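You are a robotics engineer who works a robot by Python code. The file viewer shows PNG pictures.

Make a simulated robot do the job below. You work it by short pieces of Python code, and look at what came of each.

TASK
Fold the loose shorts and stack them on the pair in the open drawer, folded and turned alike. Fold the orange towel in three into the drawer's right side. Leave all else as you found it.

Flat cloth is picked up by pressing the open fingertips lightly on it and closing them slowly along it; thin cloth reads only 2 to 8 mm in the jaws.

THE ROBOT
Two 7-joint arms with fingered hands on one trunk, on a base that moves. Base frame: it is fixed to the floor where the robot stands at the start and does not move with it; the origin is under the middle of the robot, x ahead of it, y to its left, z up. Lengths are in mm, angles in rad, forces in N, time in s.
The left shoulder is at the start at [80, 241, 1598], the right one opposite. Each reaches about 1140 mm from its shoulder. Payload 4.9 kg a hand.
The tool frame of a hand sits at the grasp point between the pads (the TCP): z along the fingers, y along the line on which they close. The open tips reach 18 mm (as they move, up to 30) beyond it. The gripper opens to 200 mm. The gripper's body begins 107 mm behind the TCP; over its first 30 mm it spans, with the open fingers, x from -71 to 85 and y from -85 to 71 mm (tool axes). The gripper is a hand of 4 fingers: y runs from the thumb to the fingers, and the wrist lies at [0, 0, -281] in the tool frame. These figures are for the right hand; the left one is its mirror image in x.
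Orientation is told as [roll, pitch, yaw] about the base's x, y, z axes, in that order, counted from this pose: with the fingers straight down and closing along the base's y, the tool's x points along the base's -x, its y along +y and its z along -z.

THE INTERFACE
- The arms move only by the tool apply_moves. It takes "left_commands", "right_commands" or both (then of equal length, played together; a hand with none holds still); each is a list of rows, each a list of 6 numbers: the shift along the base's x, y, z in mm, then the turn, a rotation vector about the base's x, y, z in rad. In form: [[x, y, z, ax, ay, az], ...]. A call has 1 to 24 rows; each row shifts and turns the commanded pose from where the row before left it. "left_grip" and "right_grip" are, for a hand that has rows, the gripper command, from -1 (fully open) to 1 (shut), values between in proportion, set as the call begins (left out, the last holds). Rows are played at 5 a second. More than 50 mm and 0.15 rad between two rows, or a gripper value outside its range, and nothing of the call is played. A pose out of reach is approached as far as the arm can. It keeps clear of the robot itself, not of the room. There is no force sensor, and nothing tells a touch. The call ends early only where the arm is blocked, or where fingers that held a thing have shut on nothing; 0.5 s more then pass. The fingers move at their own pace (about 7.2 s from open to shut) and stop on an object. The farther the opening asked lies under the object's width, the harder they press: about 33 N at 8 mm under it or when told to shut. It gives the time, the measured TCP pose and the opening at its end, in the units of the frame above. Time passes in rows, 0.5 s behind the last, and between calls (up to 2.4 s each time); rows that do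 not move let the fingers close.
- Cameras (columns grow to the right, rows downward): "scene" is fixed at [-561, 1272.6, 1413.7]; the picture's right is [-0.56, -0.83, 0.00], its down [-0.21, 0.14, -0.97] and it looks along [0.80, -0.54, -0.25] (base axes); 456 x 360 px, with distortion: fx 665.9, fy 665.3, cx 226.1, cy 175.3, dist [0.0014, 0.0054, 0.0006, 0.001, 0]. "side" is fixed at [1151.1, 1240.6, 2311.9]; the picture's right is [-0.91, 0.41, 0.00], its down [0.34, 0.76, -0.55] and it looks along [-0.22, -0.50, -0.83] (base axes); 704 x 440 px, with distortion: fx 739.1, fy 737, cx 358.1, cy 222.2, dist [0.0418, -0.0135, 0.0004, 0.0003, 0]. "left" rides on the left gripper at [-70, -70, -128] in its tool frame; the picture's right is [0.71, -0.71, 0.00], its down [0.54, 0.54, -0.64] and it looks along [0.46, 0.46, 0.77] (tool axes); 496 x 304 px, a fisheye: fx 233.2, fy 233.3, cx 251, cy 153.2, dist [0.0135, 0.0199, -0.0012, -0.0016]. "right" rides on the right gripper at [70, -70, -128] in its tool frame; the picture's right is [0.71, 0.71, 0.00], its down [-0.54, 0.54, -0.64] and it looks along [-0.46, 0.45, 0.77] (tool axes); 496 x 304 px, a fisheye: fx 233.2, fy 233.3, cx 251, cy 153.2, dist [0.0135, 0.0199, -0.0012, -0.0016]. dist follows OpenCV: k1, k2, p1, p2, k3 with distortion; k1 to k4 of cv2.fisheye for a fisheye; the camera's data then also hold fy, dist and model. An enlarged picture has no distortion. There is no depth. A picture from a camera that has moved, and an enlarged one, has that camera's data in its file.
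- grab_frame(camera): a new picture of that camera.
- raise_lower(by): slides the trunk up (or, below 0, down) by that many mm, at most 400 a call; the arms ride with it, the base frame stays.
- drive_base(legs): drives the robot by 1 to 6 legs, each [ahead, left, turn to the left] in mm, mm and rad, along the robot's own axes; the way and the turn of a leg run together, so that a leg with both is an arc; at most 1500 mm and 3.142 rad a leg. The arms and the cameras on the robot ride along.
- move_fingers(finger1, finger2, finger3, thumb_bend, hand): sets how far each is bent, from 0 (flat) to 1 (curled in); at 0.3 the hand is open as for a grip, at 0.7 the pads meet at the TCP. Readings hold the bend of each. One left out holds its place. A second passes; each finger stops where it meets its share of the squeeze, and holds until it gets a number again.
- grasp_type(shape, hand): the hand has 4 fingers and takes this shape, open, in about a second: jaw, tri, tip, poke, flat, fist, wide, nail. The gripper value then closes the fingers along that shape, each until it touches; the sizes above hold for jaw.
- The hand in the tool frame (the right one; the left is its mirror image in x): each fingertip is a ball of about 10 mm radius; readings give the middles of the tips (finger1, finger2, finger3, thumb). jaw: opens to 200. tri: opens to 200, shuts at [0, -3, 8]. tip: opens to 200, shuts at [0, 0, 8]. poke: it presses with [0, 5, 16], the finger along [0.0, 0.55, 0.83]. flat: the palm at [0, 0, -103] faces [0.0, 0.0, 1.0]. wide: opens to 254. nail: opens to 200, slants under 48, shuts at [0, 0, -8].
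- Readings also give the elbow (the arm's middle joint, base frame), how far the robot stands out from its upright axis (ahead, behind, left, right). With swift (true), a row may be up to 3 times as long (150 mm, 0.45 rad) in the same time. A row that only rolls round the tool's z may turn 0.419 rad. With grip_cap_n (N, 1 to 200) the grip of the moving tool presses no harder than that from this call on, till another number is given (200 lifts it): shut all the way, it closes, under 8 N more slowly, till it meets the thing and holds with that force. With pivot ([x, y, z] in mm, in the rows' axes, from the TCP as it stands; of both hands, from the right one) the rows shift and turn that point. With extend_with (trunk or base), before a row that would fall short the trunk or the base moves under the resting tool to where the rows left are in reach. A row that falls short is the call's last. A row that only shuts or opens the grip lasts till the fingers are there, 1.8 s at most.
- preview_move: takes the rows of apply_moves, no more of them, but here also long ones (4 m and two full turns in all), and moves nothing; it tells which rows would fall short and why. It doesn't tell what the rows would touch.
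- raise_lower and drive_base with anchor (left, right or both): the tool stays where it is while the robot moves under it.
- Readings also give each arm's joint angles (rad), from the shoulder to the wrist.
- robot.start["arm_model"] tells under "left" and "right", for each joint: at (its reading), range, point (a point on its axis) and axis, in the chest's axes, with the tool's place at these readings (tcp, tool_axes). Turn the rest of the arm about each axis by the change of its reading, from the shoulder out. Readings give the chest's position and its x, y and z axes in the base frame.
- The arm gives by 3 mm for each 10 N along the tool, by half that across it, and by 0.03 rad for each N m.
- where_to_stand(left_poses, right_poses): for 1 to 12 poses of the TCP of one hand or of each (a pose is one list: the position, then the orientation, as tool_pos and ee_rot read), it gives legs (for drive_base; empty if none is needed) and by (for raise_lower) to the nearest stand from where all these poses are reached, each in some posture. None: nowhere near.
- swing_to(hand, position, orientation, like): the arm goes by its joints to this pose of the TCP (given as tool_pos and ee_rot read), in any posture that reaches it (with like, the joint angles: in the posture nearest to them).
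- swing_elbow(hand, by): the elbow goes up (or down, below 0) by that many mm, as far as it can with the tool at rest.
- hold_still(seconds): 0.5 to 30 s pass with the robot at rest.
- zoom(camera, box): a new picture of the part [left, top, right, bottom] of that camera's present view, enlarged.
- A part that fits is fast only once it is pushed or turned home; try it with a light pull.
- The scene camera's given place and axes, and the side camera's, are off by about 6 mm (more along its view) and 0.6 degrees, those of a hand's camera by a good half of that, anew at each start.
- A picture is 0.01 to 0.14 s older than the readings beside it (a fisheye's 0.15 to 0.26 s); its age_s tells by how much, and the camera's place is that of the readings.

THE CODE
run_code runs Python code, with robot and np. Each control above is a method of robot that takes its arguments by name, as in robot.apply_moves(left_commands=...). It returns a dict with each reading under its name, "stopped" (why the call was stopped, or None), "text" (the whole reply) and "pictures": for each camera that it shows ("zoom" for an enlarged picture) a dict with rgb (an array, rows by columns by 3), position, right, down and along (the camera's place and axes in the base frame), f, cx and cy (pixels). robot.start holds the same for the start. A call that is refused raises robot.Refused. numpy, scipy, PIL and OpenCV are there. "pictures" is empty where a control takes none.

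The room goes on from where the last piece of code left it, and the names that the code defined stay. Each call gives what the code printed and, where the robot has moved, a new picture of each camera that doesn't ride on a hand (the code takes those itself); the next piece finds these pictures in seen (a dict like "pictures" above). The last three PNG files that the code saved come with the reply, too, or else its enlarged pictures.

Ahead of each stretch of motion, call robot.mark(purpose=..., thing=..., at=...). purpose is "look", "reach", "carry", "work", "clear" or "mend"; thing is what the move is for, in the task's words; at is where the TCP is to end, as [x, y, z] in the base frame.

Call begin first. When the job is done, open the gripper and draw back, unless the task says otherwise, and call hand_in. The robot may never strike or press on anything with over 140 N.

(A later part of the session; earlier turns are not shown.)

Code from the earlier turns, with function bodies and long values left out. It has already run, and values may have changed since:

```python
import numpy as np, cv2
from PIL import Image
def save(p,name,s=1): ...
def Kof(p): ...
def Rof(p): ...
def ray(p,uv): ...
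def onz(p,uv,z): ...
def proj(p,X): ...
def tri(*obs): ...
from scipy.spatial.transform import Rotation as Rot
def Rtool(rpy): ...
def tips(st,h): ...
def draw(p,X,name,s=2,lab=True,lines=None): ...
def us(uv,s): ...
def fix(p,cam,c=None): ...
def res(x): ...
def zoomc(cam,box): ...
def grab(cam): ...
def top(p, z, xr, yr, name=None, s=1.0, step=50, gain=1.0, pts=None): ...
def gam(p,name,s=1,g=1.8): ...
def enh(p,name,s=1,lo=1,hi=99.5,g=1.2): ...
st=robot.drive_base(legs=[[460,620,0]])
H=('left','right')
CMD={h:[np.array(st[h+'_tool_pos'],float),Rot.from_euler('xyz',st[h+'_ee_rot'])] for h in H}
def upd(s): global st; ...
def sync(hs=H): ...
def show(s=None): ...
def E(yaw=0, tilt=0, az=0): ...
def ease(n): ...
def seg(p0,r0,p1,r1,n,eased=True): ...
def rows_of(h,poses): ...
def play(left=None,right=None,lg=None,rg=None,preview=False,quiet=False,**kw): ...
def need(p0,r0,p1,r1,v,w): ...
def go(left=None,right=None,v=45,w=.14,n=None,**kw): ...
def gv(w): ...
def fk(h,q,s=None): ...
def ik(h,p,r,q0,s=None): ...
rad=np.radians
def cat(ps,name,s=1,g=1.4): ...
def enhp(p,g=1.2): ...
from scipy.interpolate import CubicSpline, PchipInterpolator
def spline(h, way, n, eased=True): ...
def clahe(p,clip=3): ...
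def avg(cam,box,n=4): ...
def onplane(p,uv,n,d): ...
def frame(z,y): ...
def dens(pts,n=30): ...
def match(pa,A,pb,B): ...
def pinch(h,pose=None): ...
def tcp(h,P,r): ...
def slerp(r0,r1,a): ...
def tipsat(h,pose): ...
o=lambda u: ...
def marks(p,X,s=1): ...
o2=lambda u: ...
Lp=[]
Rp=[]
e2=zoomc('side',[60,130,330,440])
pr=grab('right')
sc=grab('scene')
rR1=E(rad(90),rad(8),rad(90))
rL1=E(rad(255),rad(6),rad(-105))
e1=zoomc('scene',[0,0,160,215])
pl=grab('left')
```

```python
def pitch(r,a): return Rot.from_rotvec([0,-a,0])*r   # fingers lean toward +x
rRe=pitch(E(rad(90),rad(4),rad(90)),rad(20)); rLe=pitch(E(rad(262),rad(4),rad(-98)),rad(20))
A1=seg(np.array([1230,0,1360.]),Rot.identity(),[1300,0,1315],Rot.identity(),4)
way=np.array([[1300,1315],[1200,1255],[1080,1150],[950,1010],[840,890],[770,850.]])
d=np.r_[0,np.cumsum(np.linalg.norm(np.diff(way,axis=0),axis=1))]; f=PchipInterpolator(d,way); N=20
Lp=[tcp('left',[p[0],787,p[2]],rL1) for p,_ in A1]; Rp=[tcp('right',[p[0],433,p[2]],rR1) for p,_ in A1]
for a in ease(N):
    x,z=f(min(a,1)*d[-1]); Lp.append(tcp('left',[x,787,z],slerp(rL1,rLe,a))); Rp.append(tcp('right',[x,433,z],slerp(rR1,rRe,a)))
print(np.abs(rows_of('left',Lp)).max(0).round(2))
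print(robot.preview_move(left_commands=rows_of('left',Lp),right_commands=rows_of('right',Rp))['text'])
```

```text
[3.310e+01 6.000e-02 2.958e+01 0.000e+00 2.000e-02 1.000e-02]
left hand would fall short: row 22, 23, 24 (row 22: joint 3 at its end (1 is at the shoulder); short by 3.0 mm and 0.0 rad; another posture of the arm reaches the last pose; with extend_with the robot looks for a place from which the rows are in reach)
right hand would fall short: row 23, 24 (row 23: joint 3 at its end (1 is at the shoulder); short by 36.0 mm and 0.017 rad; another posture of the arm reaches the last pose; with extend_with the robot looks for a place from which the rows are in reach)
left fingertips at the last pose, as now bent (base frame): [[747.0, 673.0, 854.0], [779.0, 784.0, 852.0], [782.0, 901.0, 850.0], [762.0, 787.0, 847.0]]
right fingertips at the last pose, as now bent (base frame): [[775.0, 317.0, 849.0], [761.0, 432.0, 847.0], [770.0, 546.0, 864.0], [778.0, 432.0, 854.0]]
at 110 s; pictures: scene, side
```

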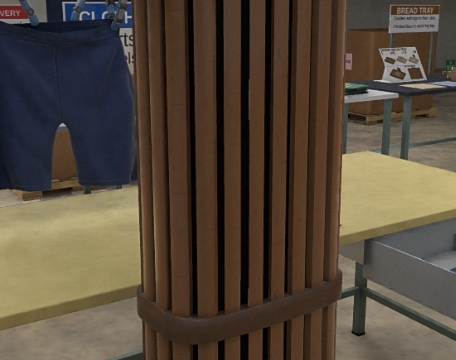

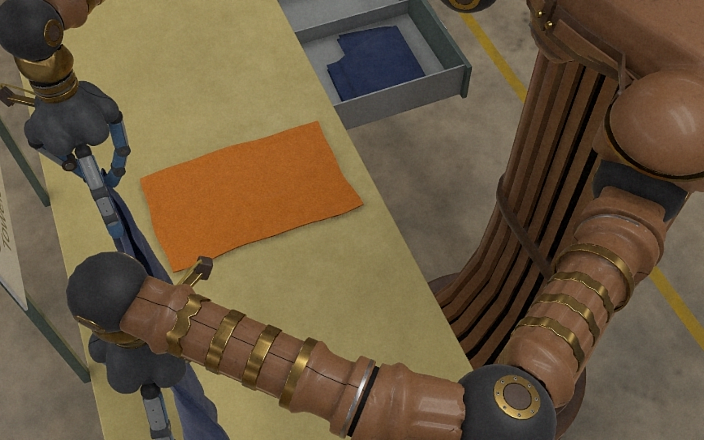

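```python
def lay(pt,xe):
    rRe=pitch(E(rad(90),rad(4),rad(90)),rad(pt)); rLe=pitch(E(rad(262),rad(4),rad(-98)),rad(pt))
    way=np.array([[1300,1315],[1200,1255],[1080,1150],[950,1010],[xe+70,890],[xe,850.]])
    d=np.r_[0,np.cumsum(np.linalg.norm(np.diff(way,axis=0),axis=1))]; f=PchipInterpolator(d,way); N=20
    Lp=[tcp('left',[p[0],787,p[2]],rL1) for p,_ in A1]; Rp=[tcp('right',[p[0],433,p[2]],rR1) for p,_ in A1]
    for a in ease(N):
        x,z=f(min(a,1)*d[-1]); Lp.append(tcp('left',[x,787,z],slerp(rL1,rLe,a))); Rp.append(tcp('right',[x,433,z],slerp(rR1,rRe,a)))
    return Lp,Rp
for pt,xe in ((10,775),(0,775)):
    Lp,Rp=lay(pt,xe)
    print(pt,robot.preview_move(left_commands=rows_of('left',Lp),right_commands=rows_of('right',Rp))['text'])
```

```text
10 left hand would fall short: row 24 (row 24: joint 3 at its end (1 is at the shoulder); short by 12.0 mm and 0.0 rad; another posture of the arm reaches the last pose; with extend_with the robot looks for a place from which the rows are in reach)
right hand would fall short: row 24 (row 24: joint 3 at its end (1 is at the shoulder); short by 7.0 mm and 0.0 rad; another posture of the arm reaches the last pose; with extend_with the robot looks for a place from which the rows are in reach)
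left fingertips at the last pose, as now bent (base frame): [[753.0, 673.0, 858.0], [785.0, 784.0, 850.0], [787.0, 901.0, 848.0], [767.0, 787.0, 848.0]]
right fingertips at the last pose, as now bent (base frame): [[780.0, 317.0, 848.0], [766.0, 432.0, 848.0], [777.0, 546.0, 864.0], [783.0, 432.0, 853.0]]
0 every row is in reach
left fingertips at the last pose, as now bent (base frame): [[755.0, 673.0, 862.0], [785.0, 784.0, 849.0], [787.0, 901.0, 846.0], [767.0, 787.0, 850.0]]
right fingertips at the last pose, as now bent (base frame): [[779.0, 317.0, 847.0], [765.0, 432.0, 850.0], [779.0, 546.0, 864.0], [783.0, 432.0, 851.0]]
at 112 s; pictures: scene, side
```

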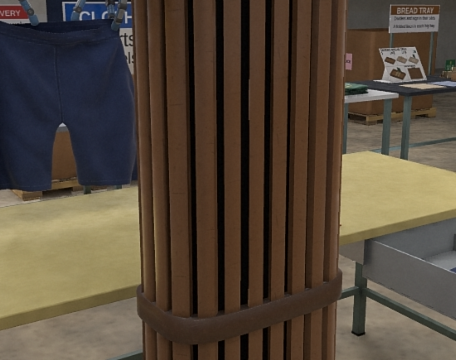

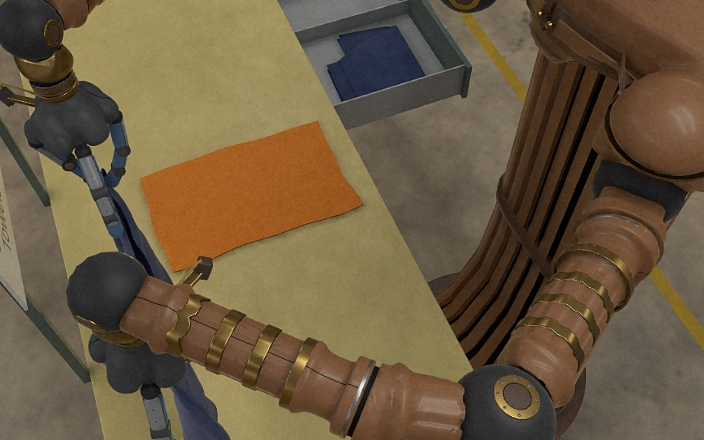

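```python
robot.mark(purpose='work',thing='loose shorts: lay flat',at=[775,787,860])
play(left=Lp,right=Rp)
sd=zoomc('side',[150,220,480,440]); top(sd,825,(650,1350),(250,950),'t1.png',s=1.3,gain=1.8)
pr=grab('right'); pl=grab('left'); cat([pl,pr],'c.png',1.55,1.7)
```

```text
t 117.4 stopped None base [456.8, 614.4, 0.001] trunk [-515.0, 325.0]
  left [771.3, 786.9, 860.7] [0.002, -0.079, -1.714] w 0.0 cmd [770.1 788.  860.7] elb [745.0, 1195.0, 1292.0] q [1.093, 1.169, -2.498, 2.304, 0.621, -1.203, 1.421]
  right [779.1, 433.3, 862.2] [0.0, -0.077, 1.571] w 0.0 cmd [780.5 432.6 860.3] elb [724.0, 24.0, 1280.0] q [1.147, 1.138, -2.475, 2.3, 0.621, -1.239, -1.644]
at 118 s; pictures: scene, side, t1.png, c.png
```

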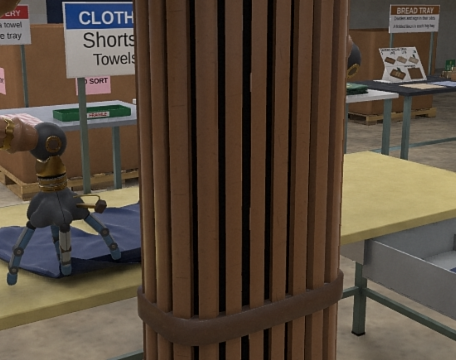

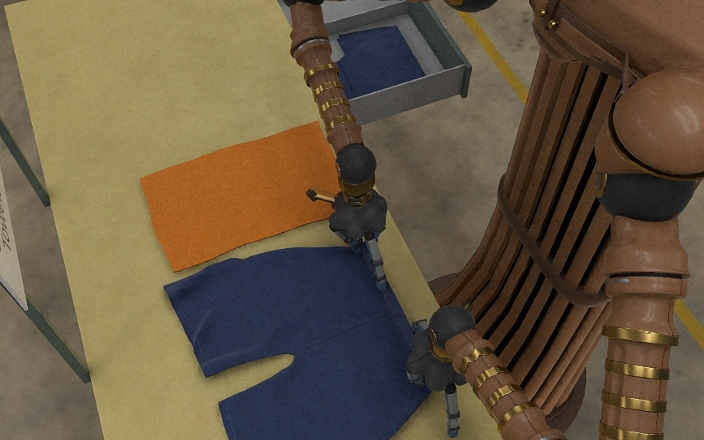

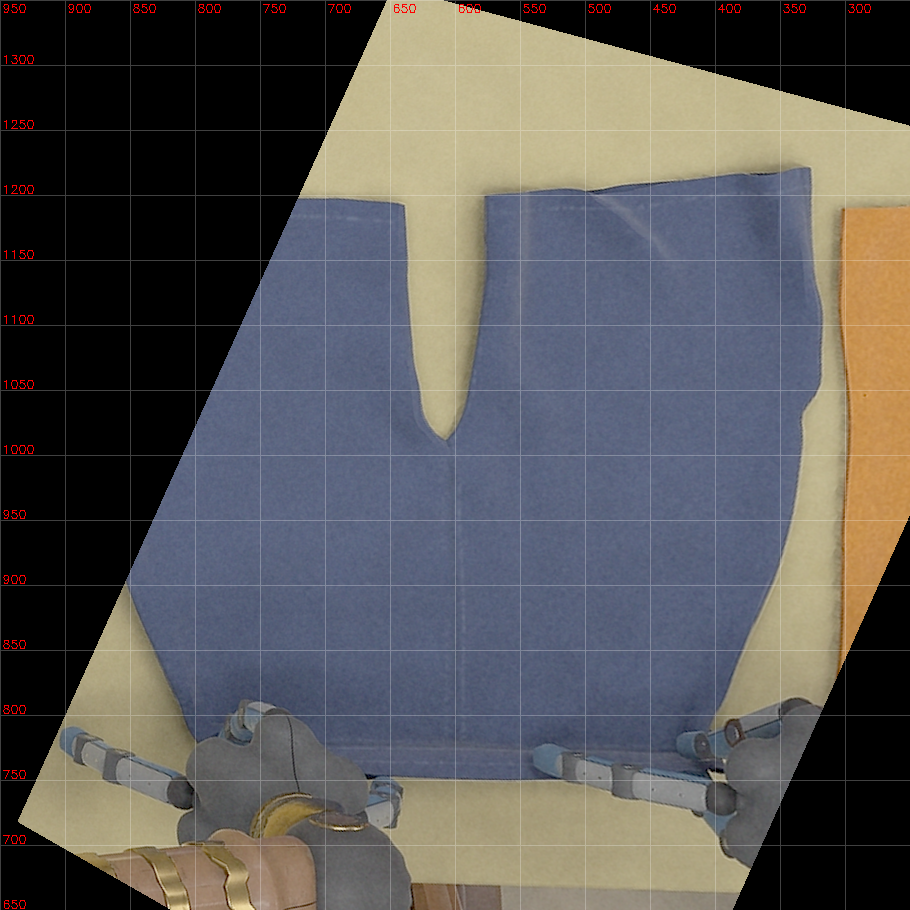

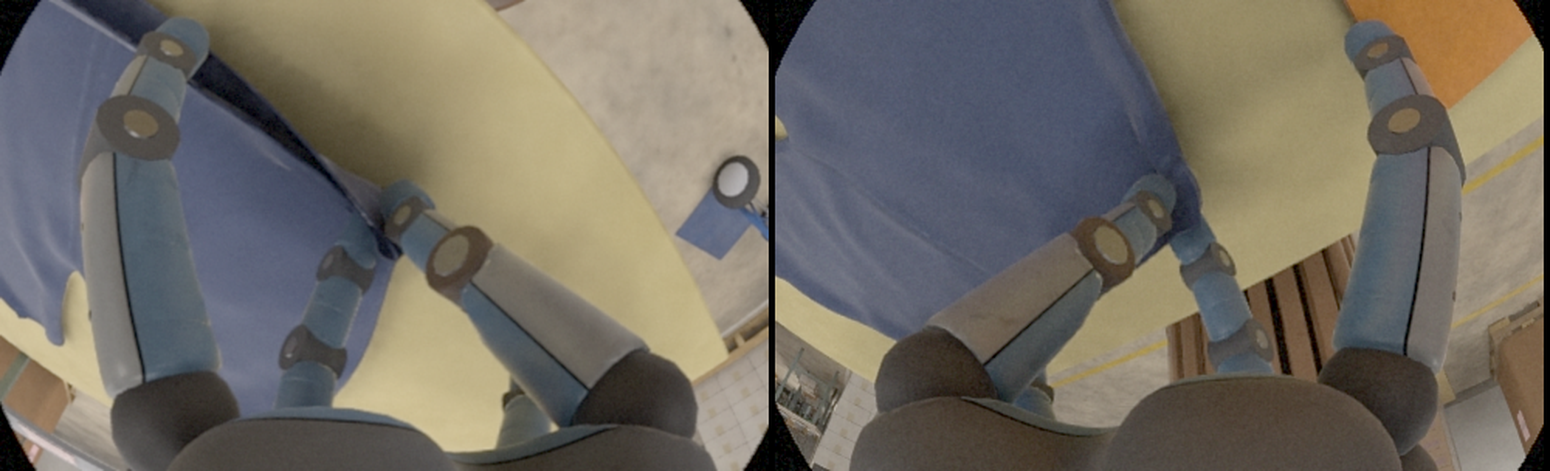

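```python
robot.mark(purpose='clear',thing='loose shorts',at=[790,787,950])
P={}
for h in H:
    p,r=CMD[h]; P[h]=[(p+[0,0,-1.5*i],r) for i in range(1,5)]+[(p+[-1,0,-4],r),(p+[-3,0,6],r),(p+[-4,0,28],r),(p+[0,0,60],r),(p+[10,0,90],r)]
play(left=P['left'],right=P['right'],lg=gv(52),rg=gv(52))
sd=zoomc('side',[150,220,480,440]); top(sd,825,(650,1350),(250,950),'t1.png',s=1.3,gain=1.8)
pr=grab('right'); pl=grab('left'); cat([pl,pr],'c.png',1.55,1.7)
```

```text
t 121.1 stopped None base [456.8, 614.4, 0.001] trunk [-515.0, 325.0]
  left [781.1, 788.2, 949.8] [-0.002, -0.075, -1.71] w 52.5 cmd [780.1 788.  950.7] elb [758.0, 1210.0, 1336.0] q [1.093, 1.267, -2.353, 2.471, 0.768, -1.312, 1.443]
  right [790.3, 431.5, 950.4] [0.002, -0.073, 1.569] w 52.2 cmd [790.5 432.6 950.3] elb [740.0, 9.0, 1322.0] q [1.136, 1.232, -2.327, 2.461, 0.77, -1.349, -1.616]
at 121 s; pictures: scene, side, t1.png, c.png
```

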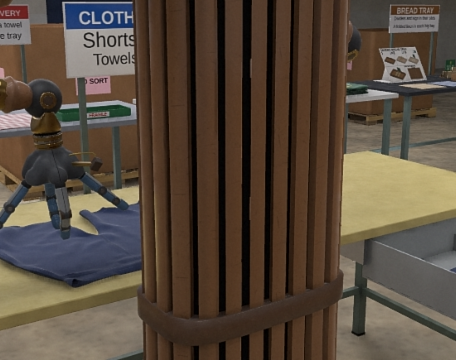

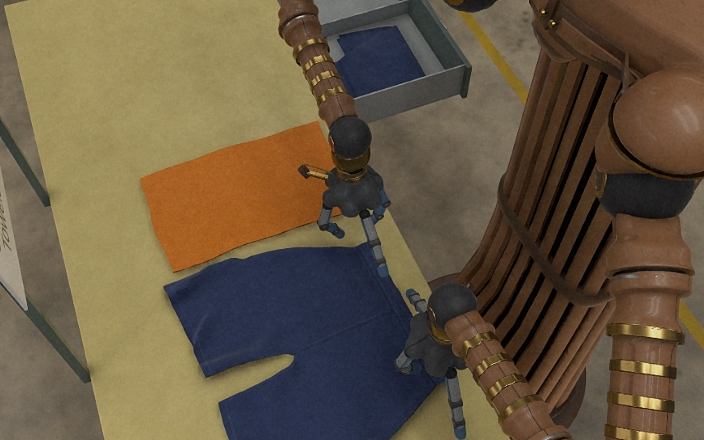

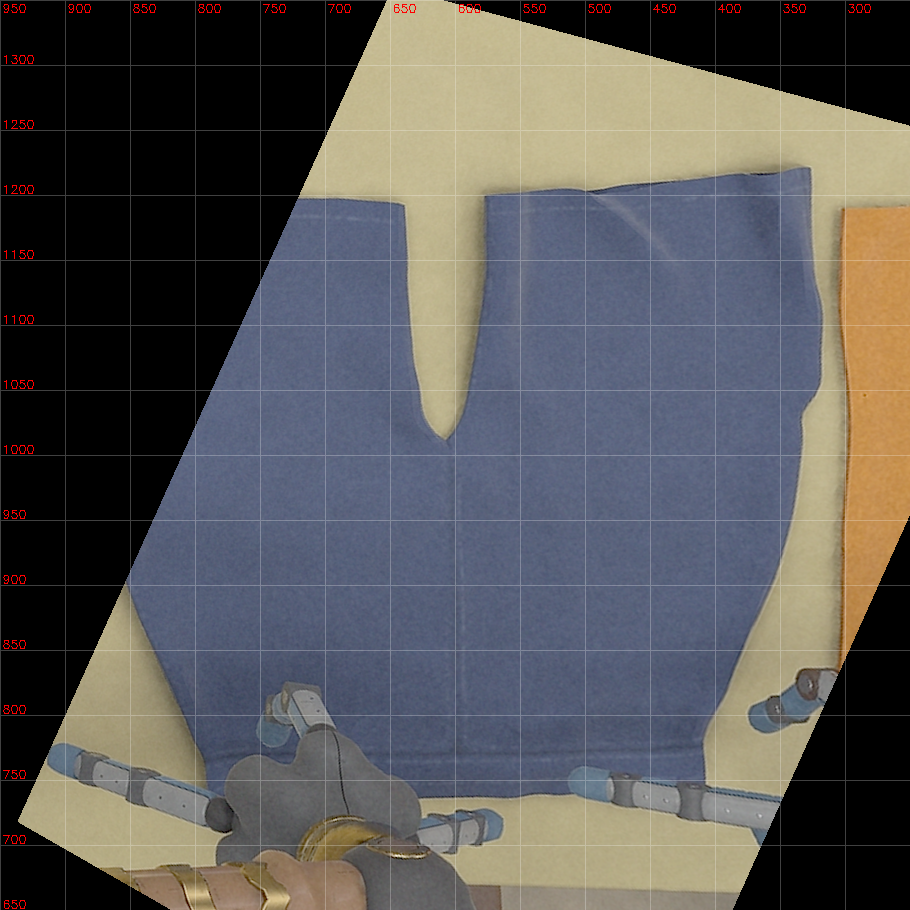

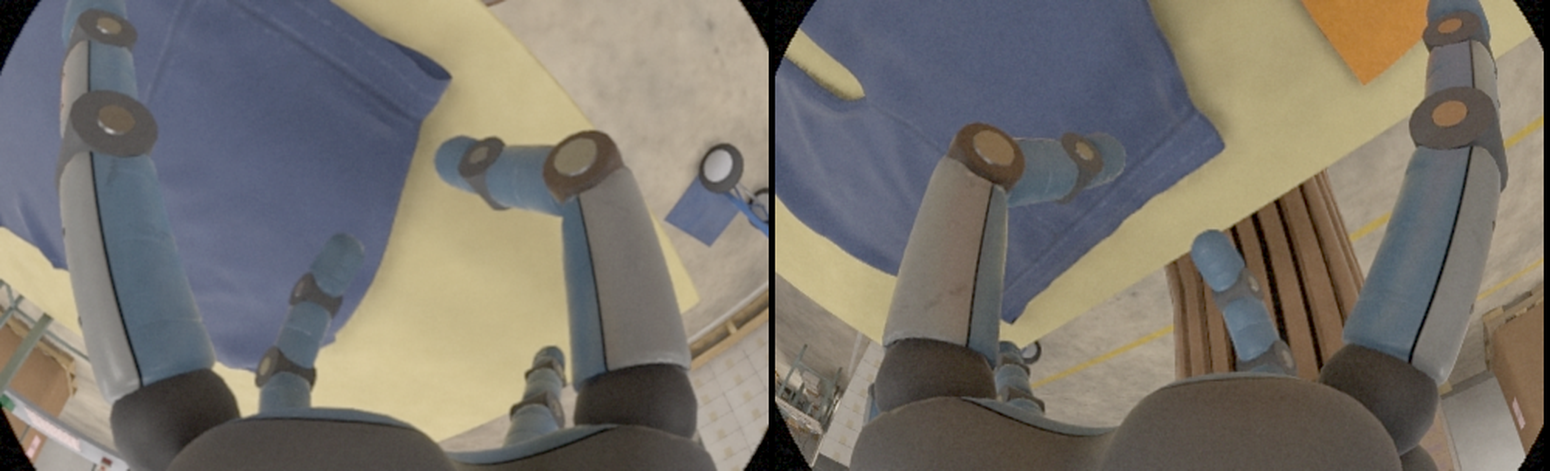

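```python
zl=zoomc('left',[20,0,330,260]); zs_=zoomc('scene',[0,195,145,295])
top(zl,825,(650,1300),(550,1000),'t1.png',s=1.1,gain=1.8)
top(zs_,825,(650,1300),(550,1000),'t2.png',s=1.1,gain=1.8)
im=np.concatenate([np.array(Image.open('t1.png')),np.array(Image.open('t2.png'))],1); save(im,'c.png')
import os; os.remove('t1.png'); os.remove('t2.png')
enh(zs_,'z1.png',2)
```

```text
at 121 s; pictures: c.png, z1.png
```

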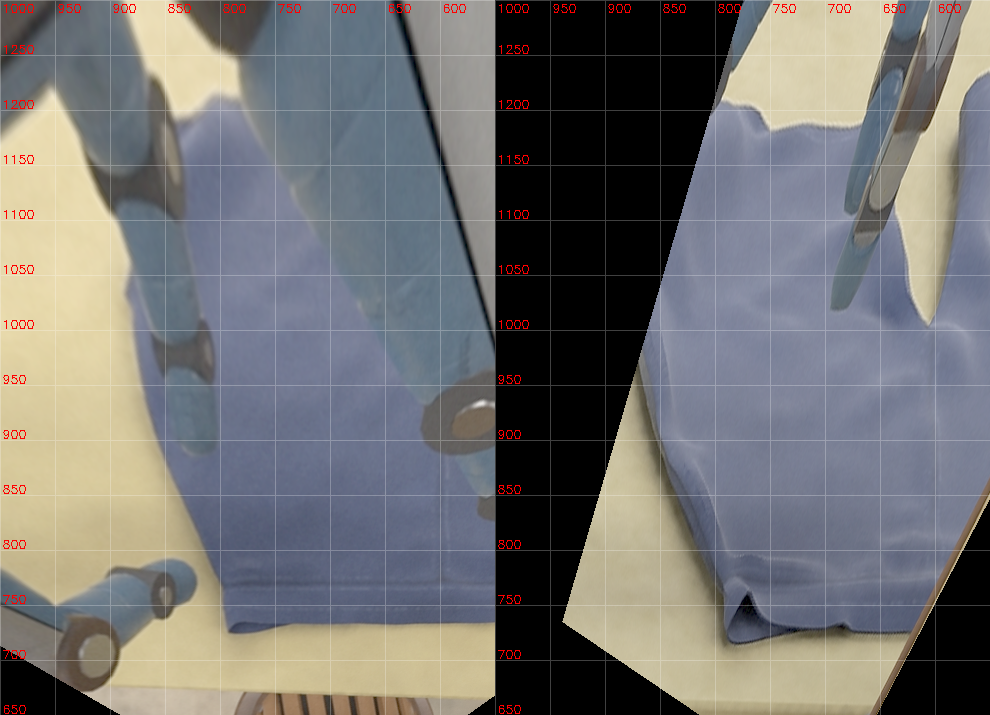

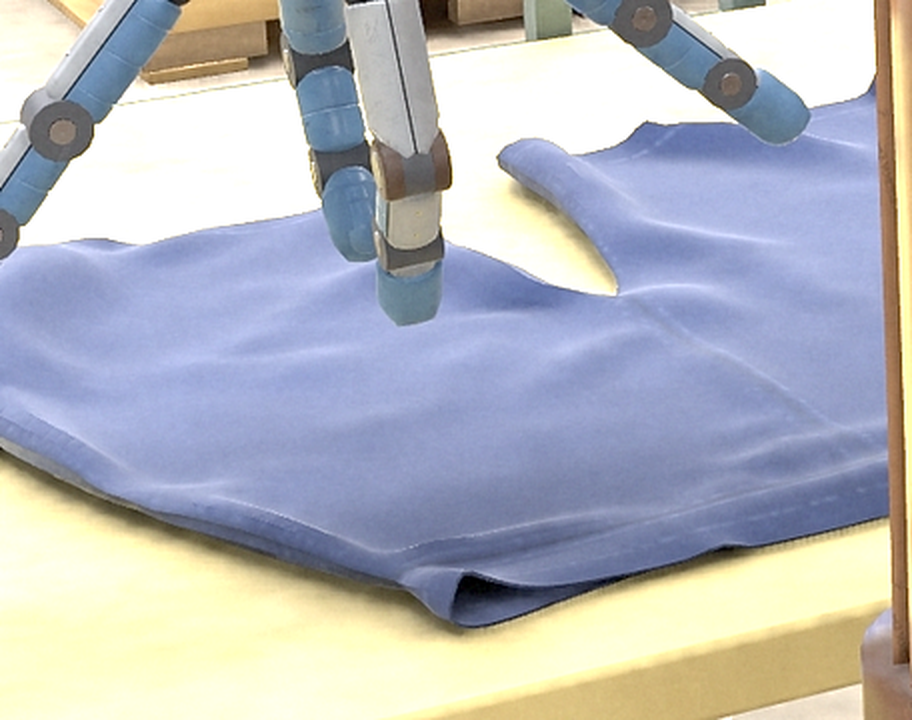

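```python
rLn=E(rad(180),rad(2.5),rad(90)); rRf=E(rad(0),rad(2.5),rad(90))
def foldarc(p0,p1,hgt,r0,r1,N,lift0=0):
    p0=np.array(p0,float);p1=np.array(p1,float); out=[]
    for a in ease(N):
        th=np.pi*a; s=(1-np.cos(th))/2
        p=p0+(p1-p0)*s; p[2]+=hgt*np.sin(th); out.append((p,slerp(r0,r1,a)))
    return out
rLe=E(rad(180),rad(0),0); rRe=Rot.from_rotvec([rad(22),-rad(6),0])*E(0)
Lp=[(np.array([762,427,900.]),rLn),(np.array([762,427,838.]),rLn)]+foldarc([762,427,838],[753,742,858],125,rLn,rLe,12)
Rp=[(np.array([1200,347,900.]),rRf),(np.array([1200,347,838.]),rRf)]+foldarc([1200,347,838],[1186,840,860],215,rRf,rRe,12)
print(robot.preview_move(left_commands=rows_of('left',Lp),right_commands=rows_of('right',Rp))['text'])
```

```text
every row is in reach
left fingertips at the last pose, as now bent (base frame): [[608.0, 741.0, 871.0], [754.0, 705.0, 850.0], [900.0, 742.0, 870.0], [754.0, 777.0, 850.0]]
right fingertips at the last pose, as now bent (base frame): [[1038.0, 837.0, 858.0], [1185.0, 875.0, 867.0], [1329.0, 831.0, 888.0], [1186.0, 808.0, 840.0]]
at 121 s; pictures: scene, side
```

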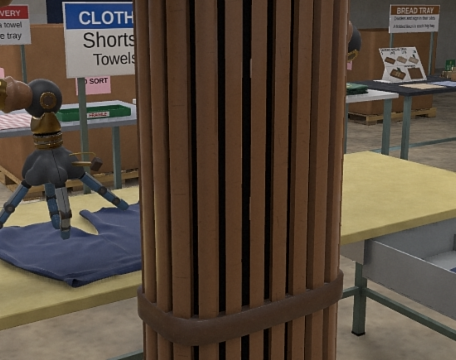

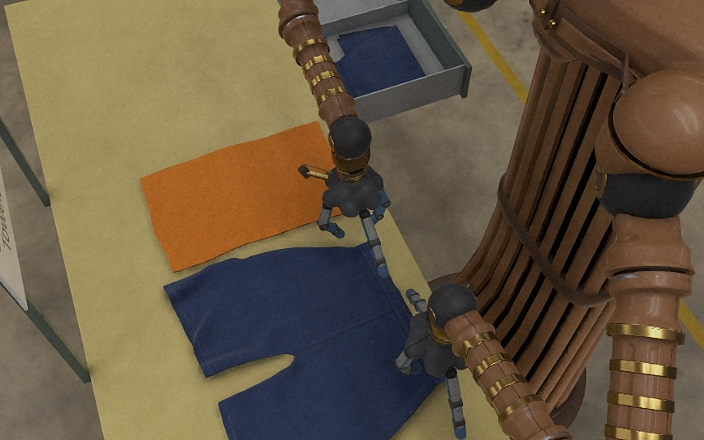

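```python
robot.mark(purpose='reach',thing='loose shorts, right side edge',at=[1200,347,838])
N=13
Lp=seg(*CMD['left'],[762,427,885],rLn,N); Rp=seg(*CMD['right'],[1200,347,885],rRf,N)
t=ease(N); Lp=[(p+[15*np.sin(np.pi*a),0,20*np.sin(np.pi*a)],r) for (p,r),a in zip(Lp,t)]; Rp=[(p+[0,0,20*np.sin(np.pi*a)],r) for (p,r),a in zip(Rp,t)]
print([round(np.linalg.norm(tipsat('left',l)[:,None]-tipsat('right',r)[None],axis=2).min()) for l,r in zip(Lp,Rp)])
play(left=Lp,right=Rp)
pr=zoomc('right',[110,0,400,260]); pl=zoomc('left',[110,0,400,260])
def foot(h,z=825): 
    t=tips(st,h)[[1,3]]; t[:,2]=z; return t
cat([marks(pl,foot('left')),marks(pr,foot('right'))],'c.png',1.55,1.7)
top(grab('right'),825,(1000,1300),(280,1000),'t1.png',s=1.3,gain=1.8)
```

```text
[86, 138, 181, 203, 231, 227, 236, 257, 241, 235, 192, 167, 166]
t 124.8 stopped None base [456.8, 614.4, 0.001] trunk [-515.0, 325.0]
  left [763.3, 425.7, 884.1] [-0.042, 0.002, 3.142] w 52.5 cmd [762. 427. 885.] elb [932.0, 769.0, 1297.0] q [-0.115, 1.147, -2.009, 1.833, 1.044, -1.337, 0.545]
  right [1199.1, 345.1, 885.3] [0.047, -0.002, -0.002] w 52.2 cmd [1200.  347.  885.] elb [842.0, 135.0, 1264.0] q [0.768, 1.026, -1.625, 1.309, 1.084, -1.36, -0.97]
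at 125 s; pictures: scene, side, c.png, t1.png
```

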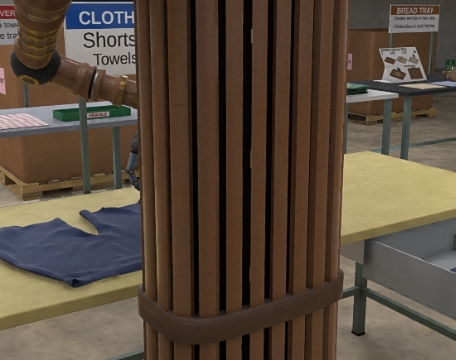

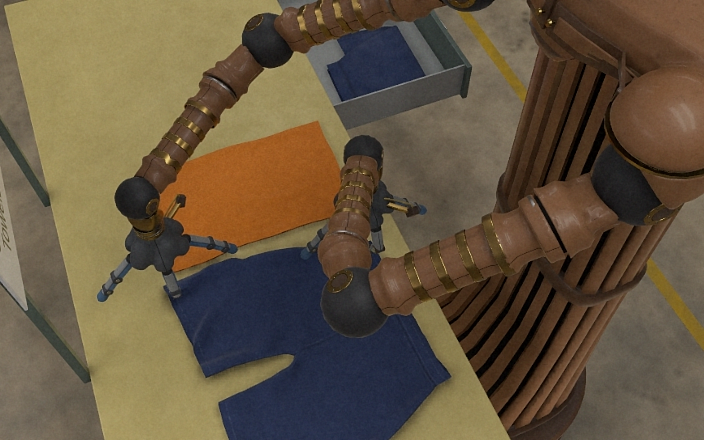

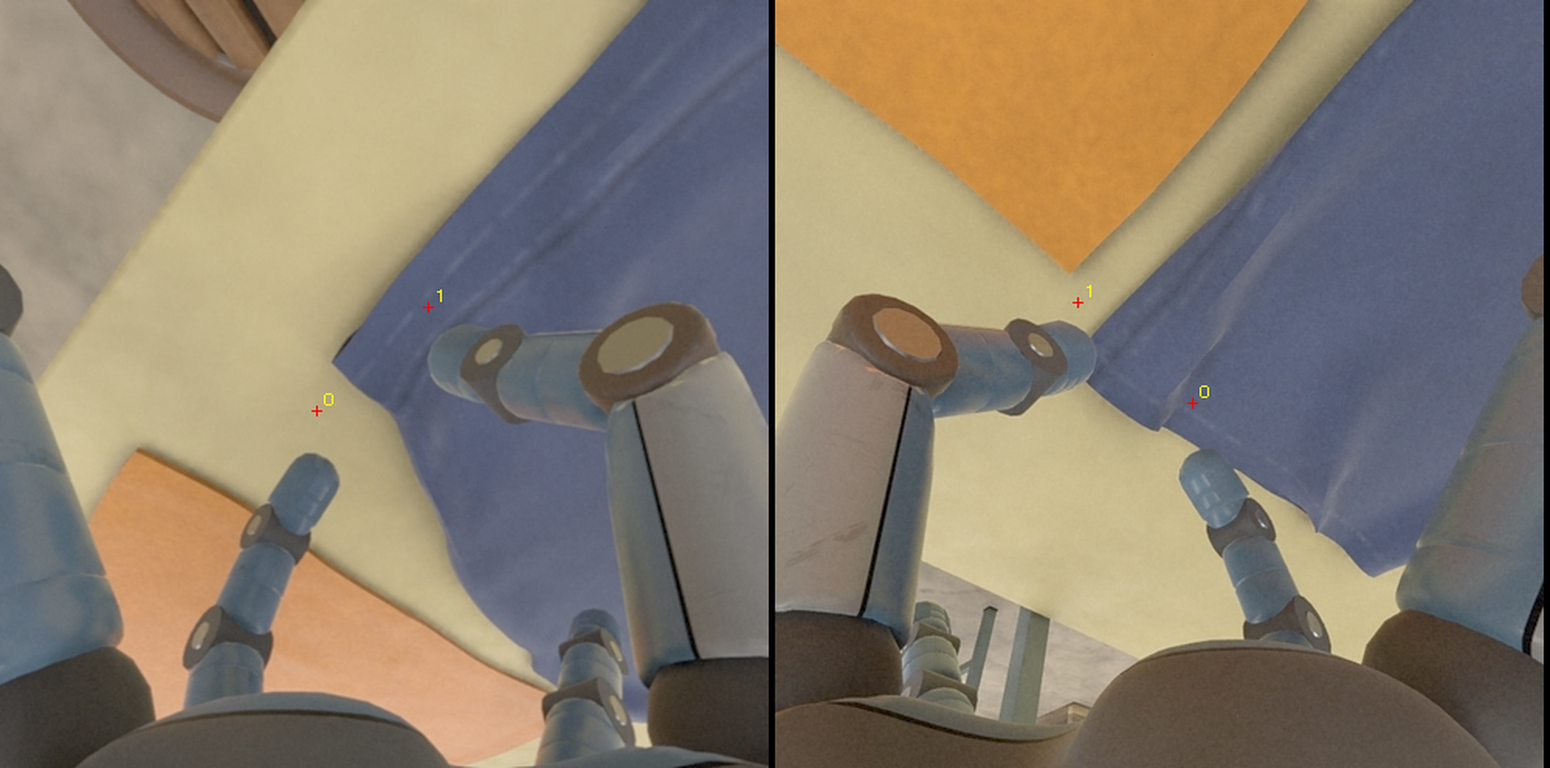

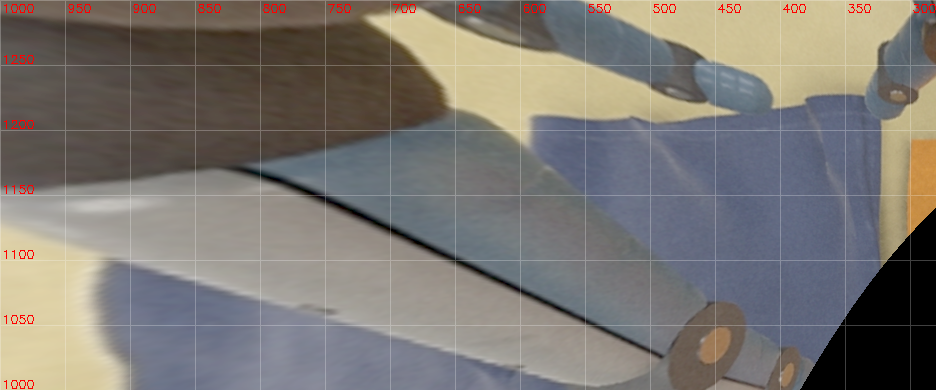

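```python
def down(h,xy,z,r): 
    p=CMD[h][0]; return [(np.array([(p[0]+xy[0])/2,(p[1]+xy[1])/2,z+24]),r),(np.array([*xy,z+7]),r),(np.array([*xy,z]),r)]
play(left=down('left',[763,429],839,rLn),right=down('right',[1200,351],839,rRf))
for h in H: print(h,tips(st,h).round(1).tolist(),st[h+'_fingertips'])
pr=zoomc('right',[170,70,330,230]); pl=zoomc('left',[170,70,330,230])
cat([pl,pr],'c.png',1.3,1.7)
```

```text
t 125.9 stopped None base [456.8, 614.3, 0.001] trunk [-515.0, 325.0]
  left [763.9, 427.0, 840.1] [-0.044, 0.002, 3.14] w 52.9 cmd [763. 429. 839.] elb [921.0, 766.0, 1277.0] q [-0.127, 1.098, -2.049, 1.751, 1.005, -1.281, 0.518]
  right [1198.8, 349.3, 840.9] [0.045, -0.002, -0.002] w 52.4 cmd [1200.  351.  839.] elb [842.0, 155.0, 1246.0] q [0.73, 0.979, -1.63, 1.213, 1.058, -1.299, -1.007]
left [[617.8, 426.2, 852.8], [763.9, 391.0, 830.4], [910.0, 425.8, 853.5], [763.9, 463.0, 833.1]] [[-146.1, 0.5, -13.0], [0.0, 36.4, 8.1], [146.1, 0.4, -13.1], [-0.1, -35.7, 8.6]]
right [[1052.4, 349.0, 854.0], [1199.8, 385.5, 834.4], [1344.8, 348.4, 854.2], [1199.4, 314.9, 831.5]] [[146.4, 0.0, -13.4], [-0.9, 35.9, 8.1], [-146.0, 0.0, -13.0], [-0.7, -34.8, 7.8]]
at 126 s; pictures: scene, side, c.png
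```

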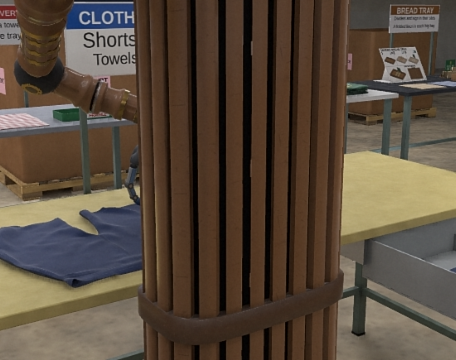

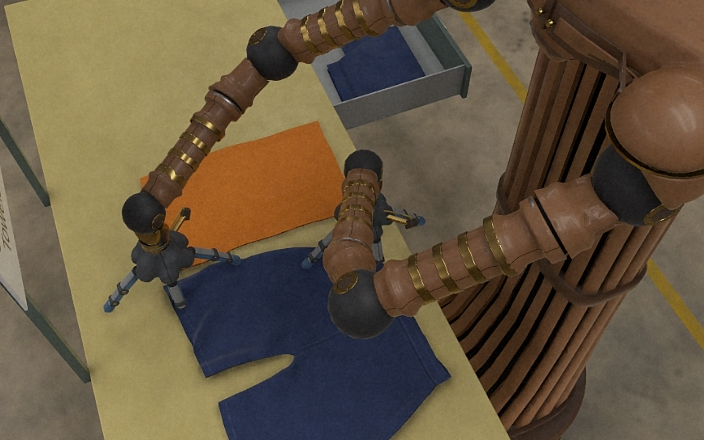

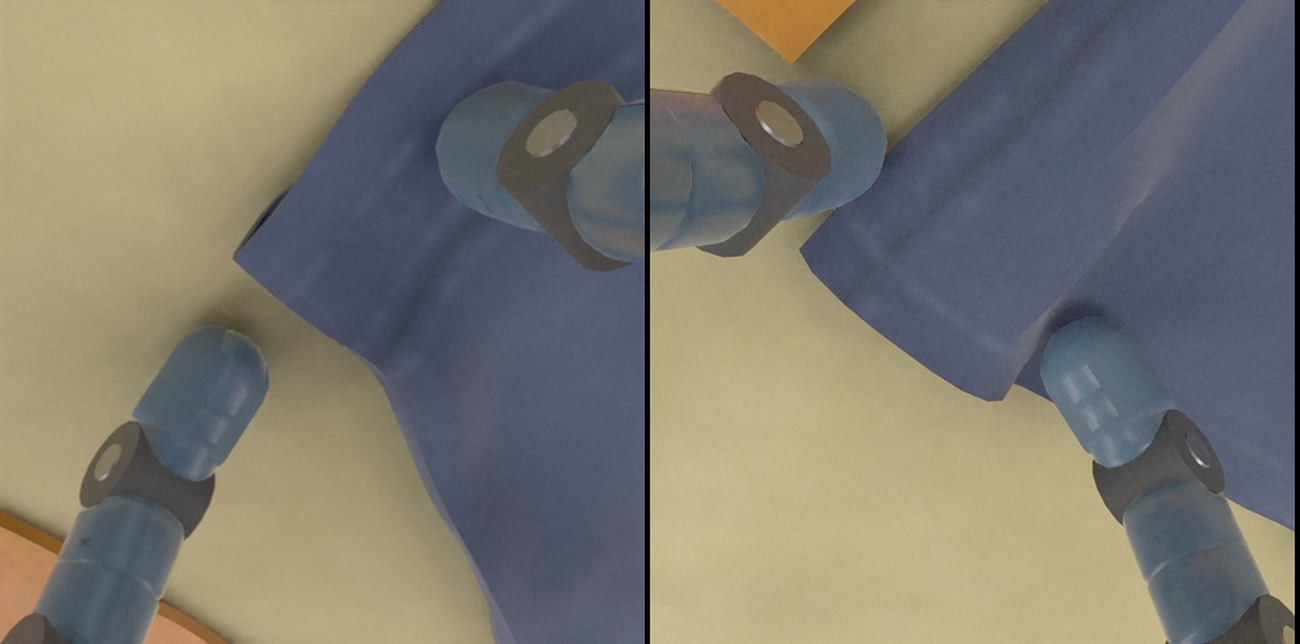

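```python
play(left=[tuple(CMD['left'])]*6,right=[tuple(CMD['right'])]*6,lg=1,rg=1)
for h in H: print(h,tips(st,h).round(1).tolist(),st[h+'_fingertips'])
pr=zoomc('right',[170,70,330,230]); pl=zoomc('left',[170,70,330,230])
cat([pl,pr],'c.png',1.3,1.7)
```

```text
t 129.8 stopped None base [456.8, 614.4, 0.001] trunk [-515.0, 325.0]
  left [764.2, 427.6, 839.2] [-0.044, 0.002, 3.142] w 9.5 cmd [763. 429. 839.] elb [920.0, 766.0, 1276.0] q [-0.127, 1.098, -2.051, 1.749, 1.005, -1.281, 0.517]
  right [1199.5, 350.1, 842.1] [0.049, -0.002, -0.002] w 0.0 cmd [1200.  351.  839.] elb [842.0, 155.0, 1246.0] q [0.73, 0.979, -1.628, 1.213, 1.061, -1.299, -1.009]
left [[646.6, 428.2, 834.4], [765.3, 428.8, 833.7], [881.0, 428.2, 833.2], [763.8, 448.2, 833.9]] [[-117.6, -0.4, 4.6], [1.1, -1.0, 5.6], [116.8, -0.3, 6.3], [-0.4, -20.3, 6.2]]
right [[1083.7, 350.1, 835.5], [1198.1, 362.8, 832.3], [1314.9, 349.6, 836.4], [1199.4, 344.6, 831.3]] [[115.8, -0.5, 6.4], [1.4, 12.2, 10.4], [-115.4, -0.6, 5.9], [0.1, -6.0, 10.5]]
at 130 s; pictures: scene, side, c.png
```

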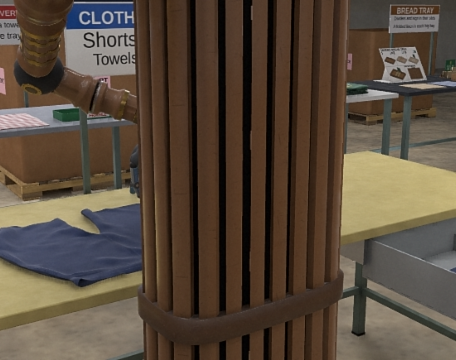

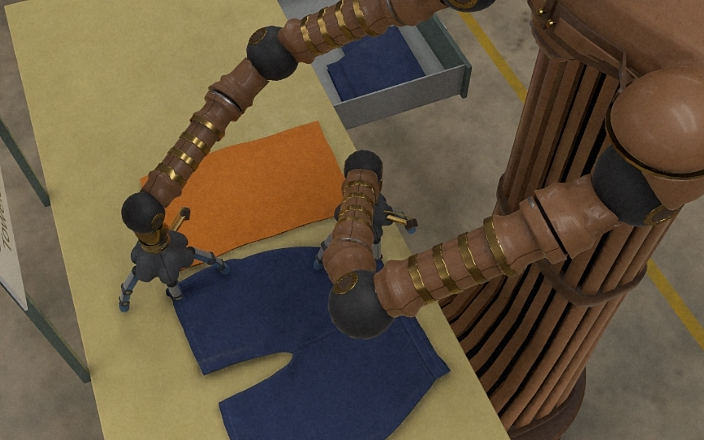

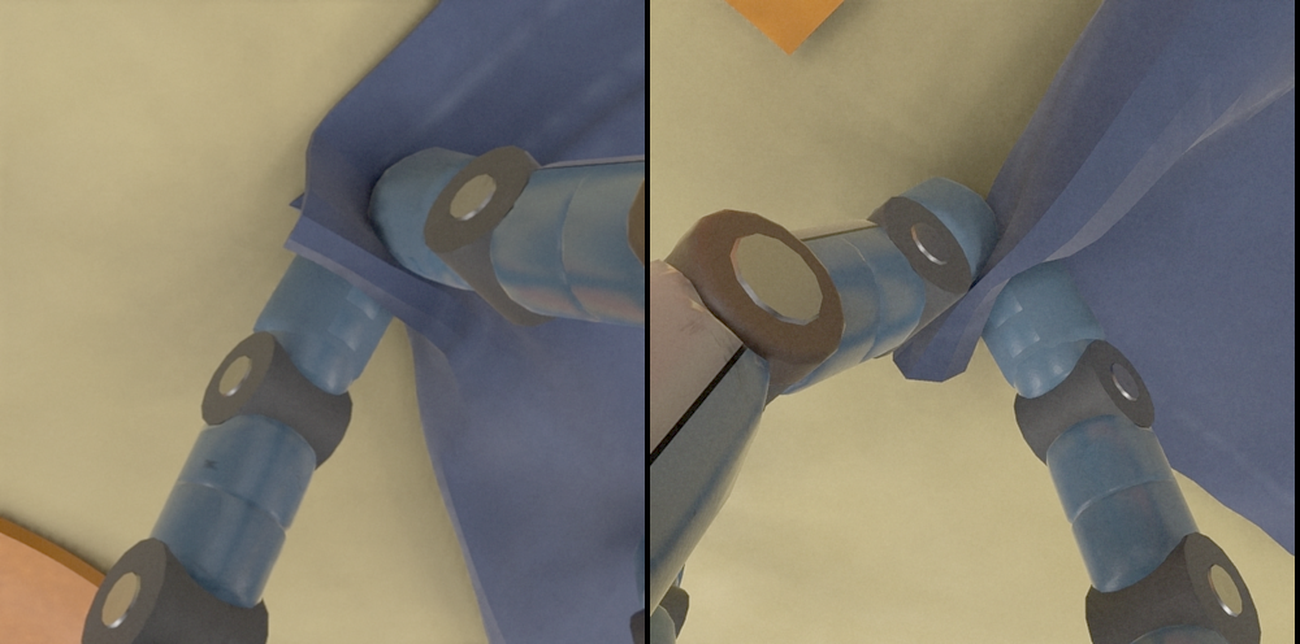

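```python
OFF={h:np.array(st[h+'_fingertips'])[[1,3]].mean(0) for h in H}; print(OFF,pinch('left'),pinch('right'))
sd=zoomc('side',[150,220,480,440]); top(sd,825,(680,1280),(280,900),'t1.png',s=1.5,gain=1.8)
```

```text
{'left': array([  0.35, -10.65,   5.9 ]), 'right': array([ 0.75,  3.1 , 10.45])} [763.35       439.89721795 833.57016197] [1199.25        354.55287208  828.69516619]
at 130 s; pictures: t1.png
```

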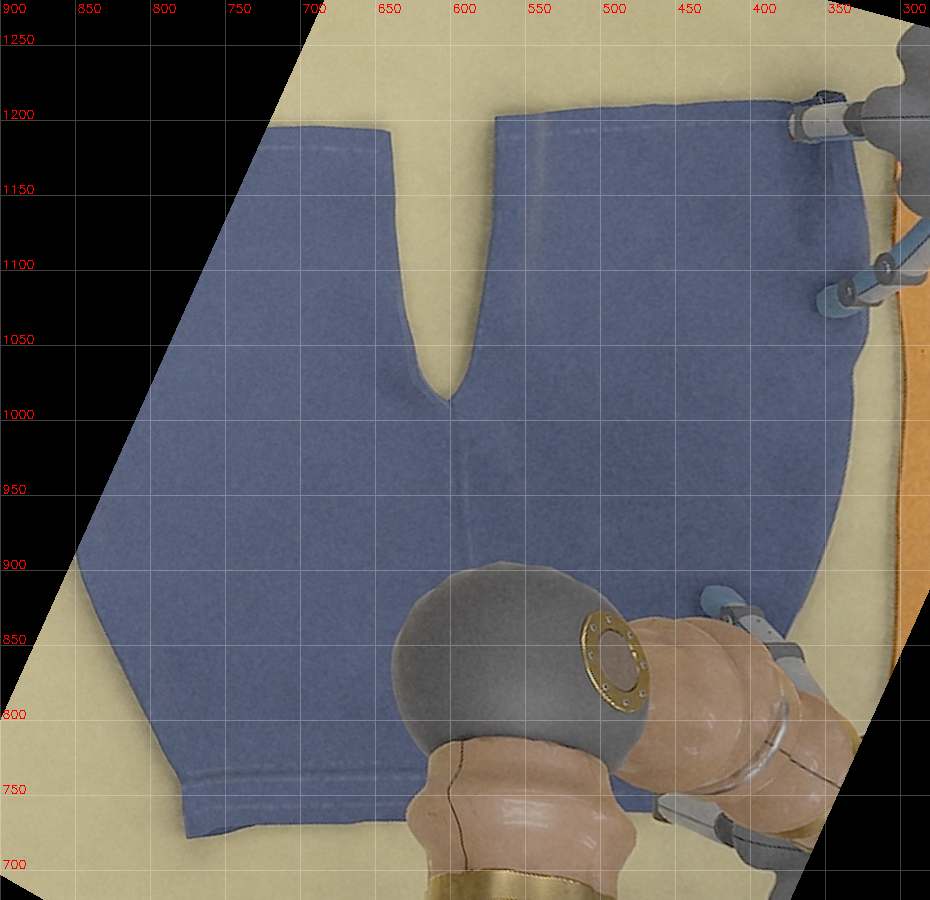

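```python
robot.mark(purpose='work',thing='loose shorts: fold leg on leg',at=[1189,835,865])
N=22
Lp=[tcp('left',p,r) for p,r in foldarc(pinch('left'),[750,716,858],122,rLn,rLe,N)]
Rp=[tcp('right',p,r) for p,r in foldarc(pinch('right'),[1189,843,860],205,rRf,rRe,N)]
print(np.abs(rows_of('right',Rp)).max(0).round(2))
t=robot.preview_move(left_commands=rows_of('left',Lp),right_commands=rows_of('right',Rp))['text']; print(t)
if 'every row is in reach' in t:
    play(left=Lp,right=Rp)
    sd=zoomc('side',[150,220,480,440]); top(sd,828,(680,1280),(480,950),'t1.png',s=1.4,gain=1.8)
    pr=grab('right'); pl=grab('left'); cat([pl,pr],'c.png',1.55,1.7)
```

```text
[8.100e-01 3.625e+01 3.059e+01 2.000e-02 0.000e+00 0.000e+00]
every row is in reach
left fingertips at the last pose, as now bent (base frame): [[632.0, 704.0, 859.0], [751.0, 705.0, 857.0], [867.0, 705.0, 857.0], [750.0, 725.0, 857.0]]
right fingertips at the last pose, as now bent (base frame): [[1073.0, 840.0, 852.0], [1187.0, 850.0, 865.0], [1303.0, 835.0, 876.0], [1188.0, 833.0, 858.0]]
t 134.7 stopped None base [456.8, 614.4, 0.001] trunk [-515.0, 325.0]
  left [751.9, 707.2, 863.6] [0.0, -0.002, -3.129] w 9.5 cmd [749.6 705.4 863.9] elb [914.0, 1037.0, 1333.0] q [0.517, 1.269, -2.492, 2.285, 0.67, -1.183, 0.55]
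  right [1187.0, 836.5, 869.0] [0.389, -0.101, -0.019] w 0.0 cmd [1188.7  836.2  868.6] elb [905.0, 416.0, 1241.0] q [-0.014, 0.944, -1.384, 0.965, 1.098, -0.977, -0.646]
at 135 s; pictures: scene, side, t1.png, c.png
```

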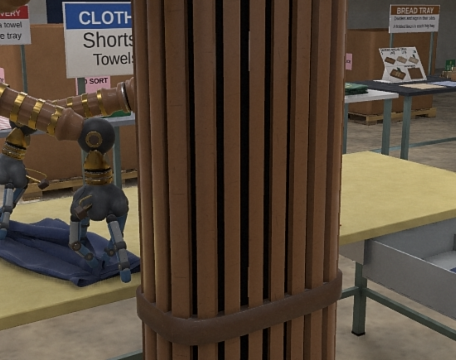

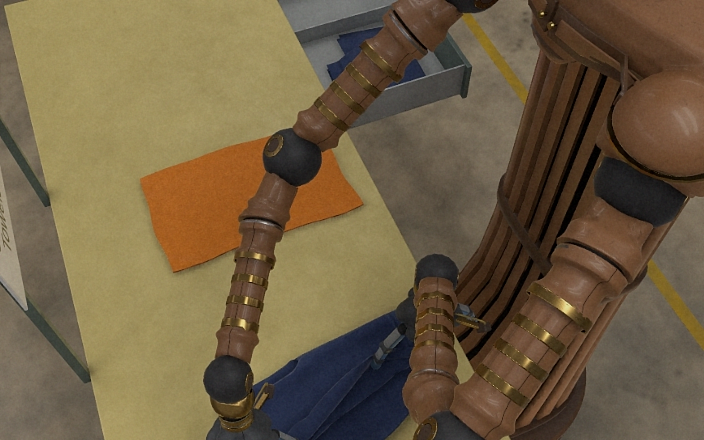

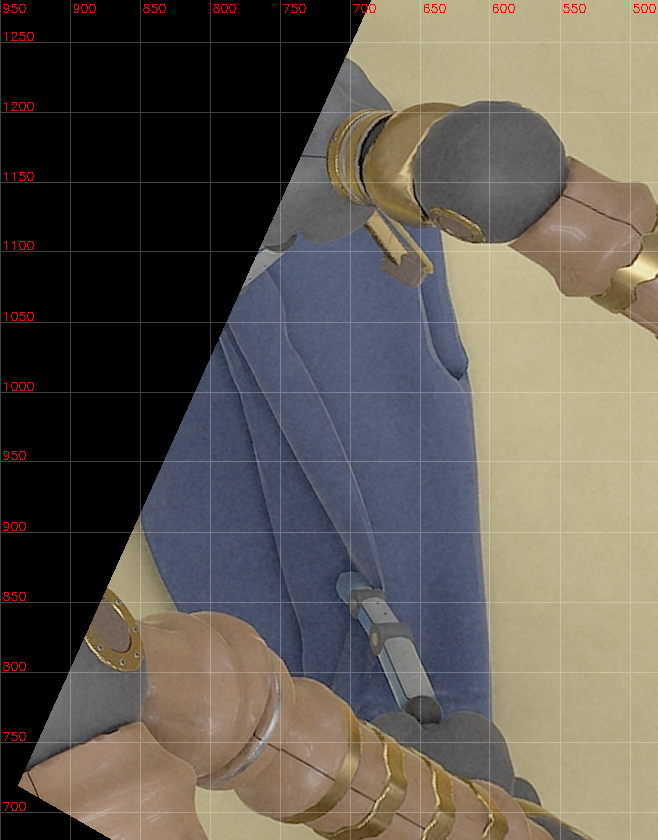

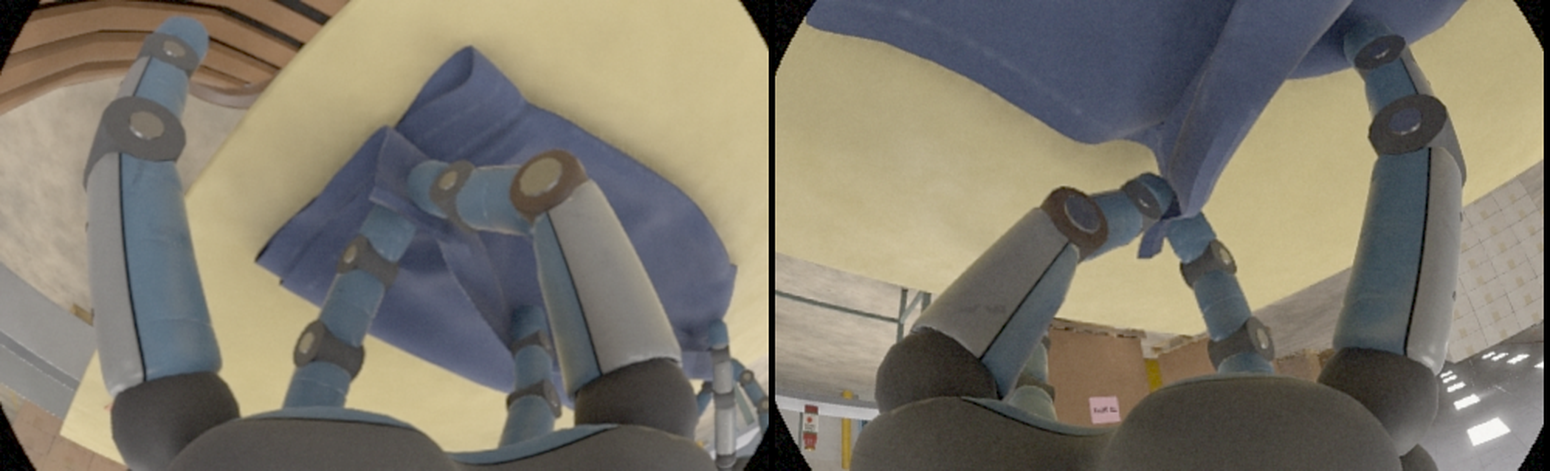

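```python
e1=zoomc('side',[255,315,425,440]); e2=zoomc('scene',[0,195,145,295]); e3=zoomc('left',[200,90,496,280])
enh(e1,'z1.png',1.7); enh(e2,'z2.png',2.2); enh(e3,'z3.png',2)
```

```text
at 135 s; pictures: z1.png, z2.png, z3.png
```

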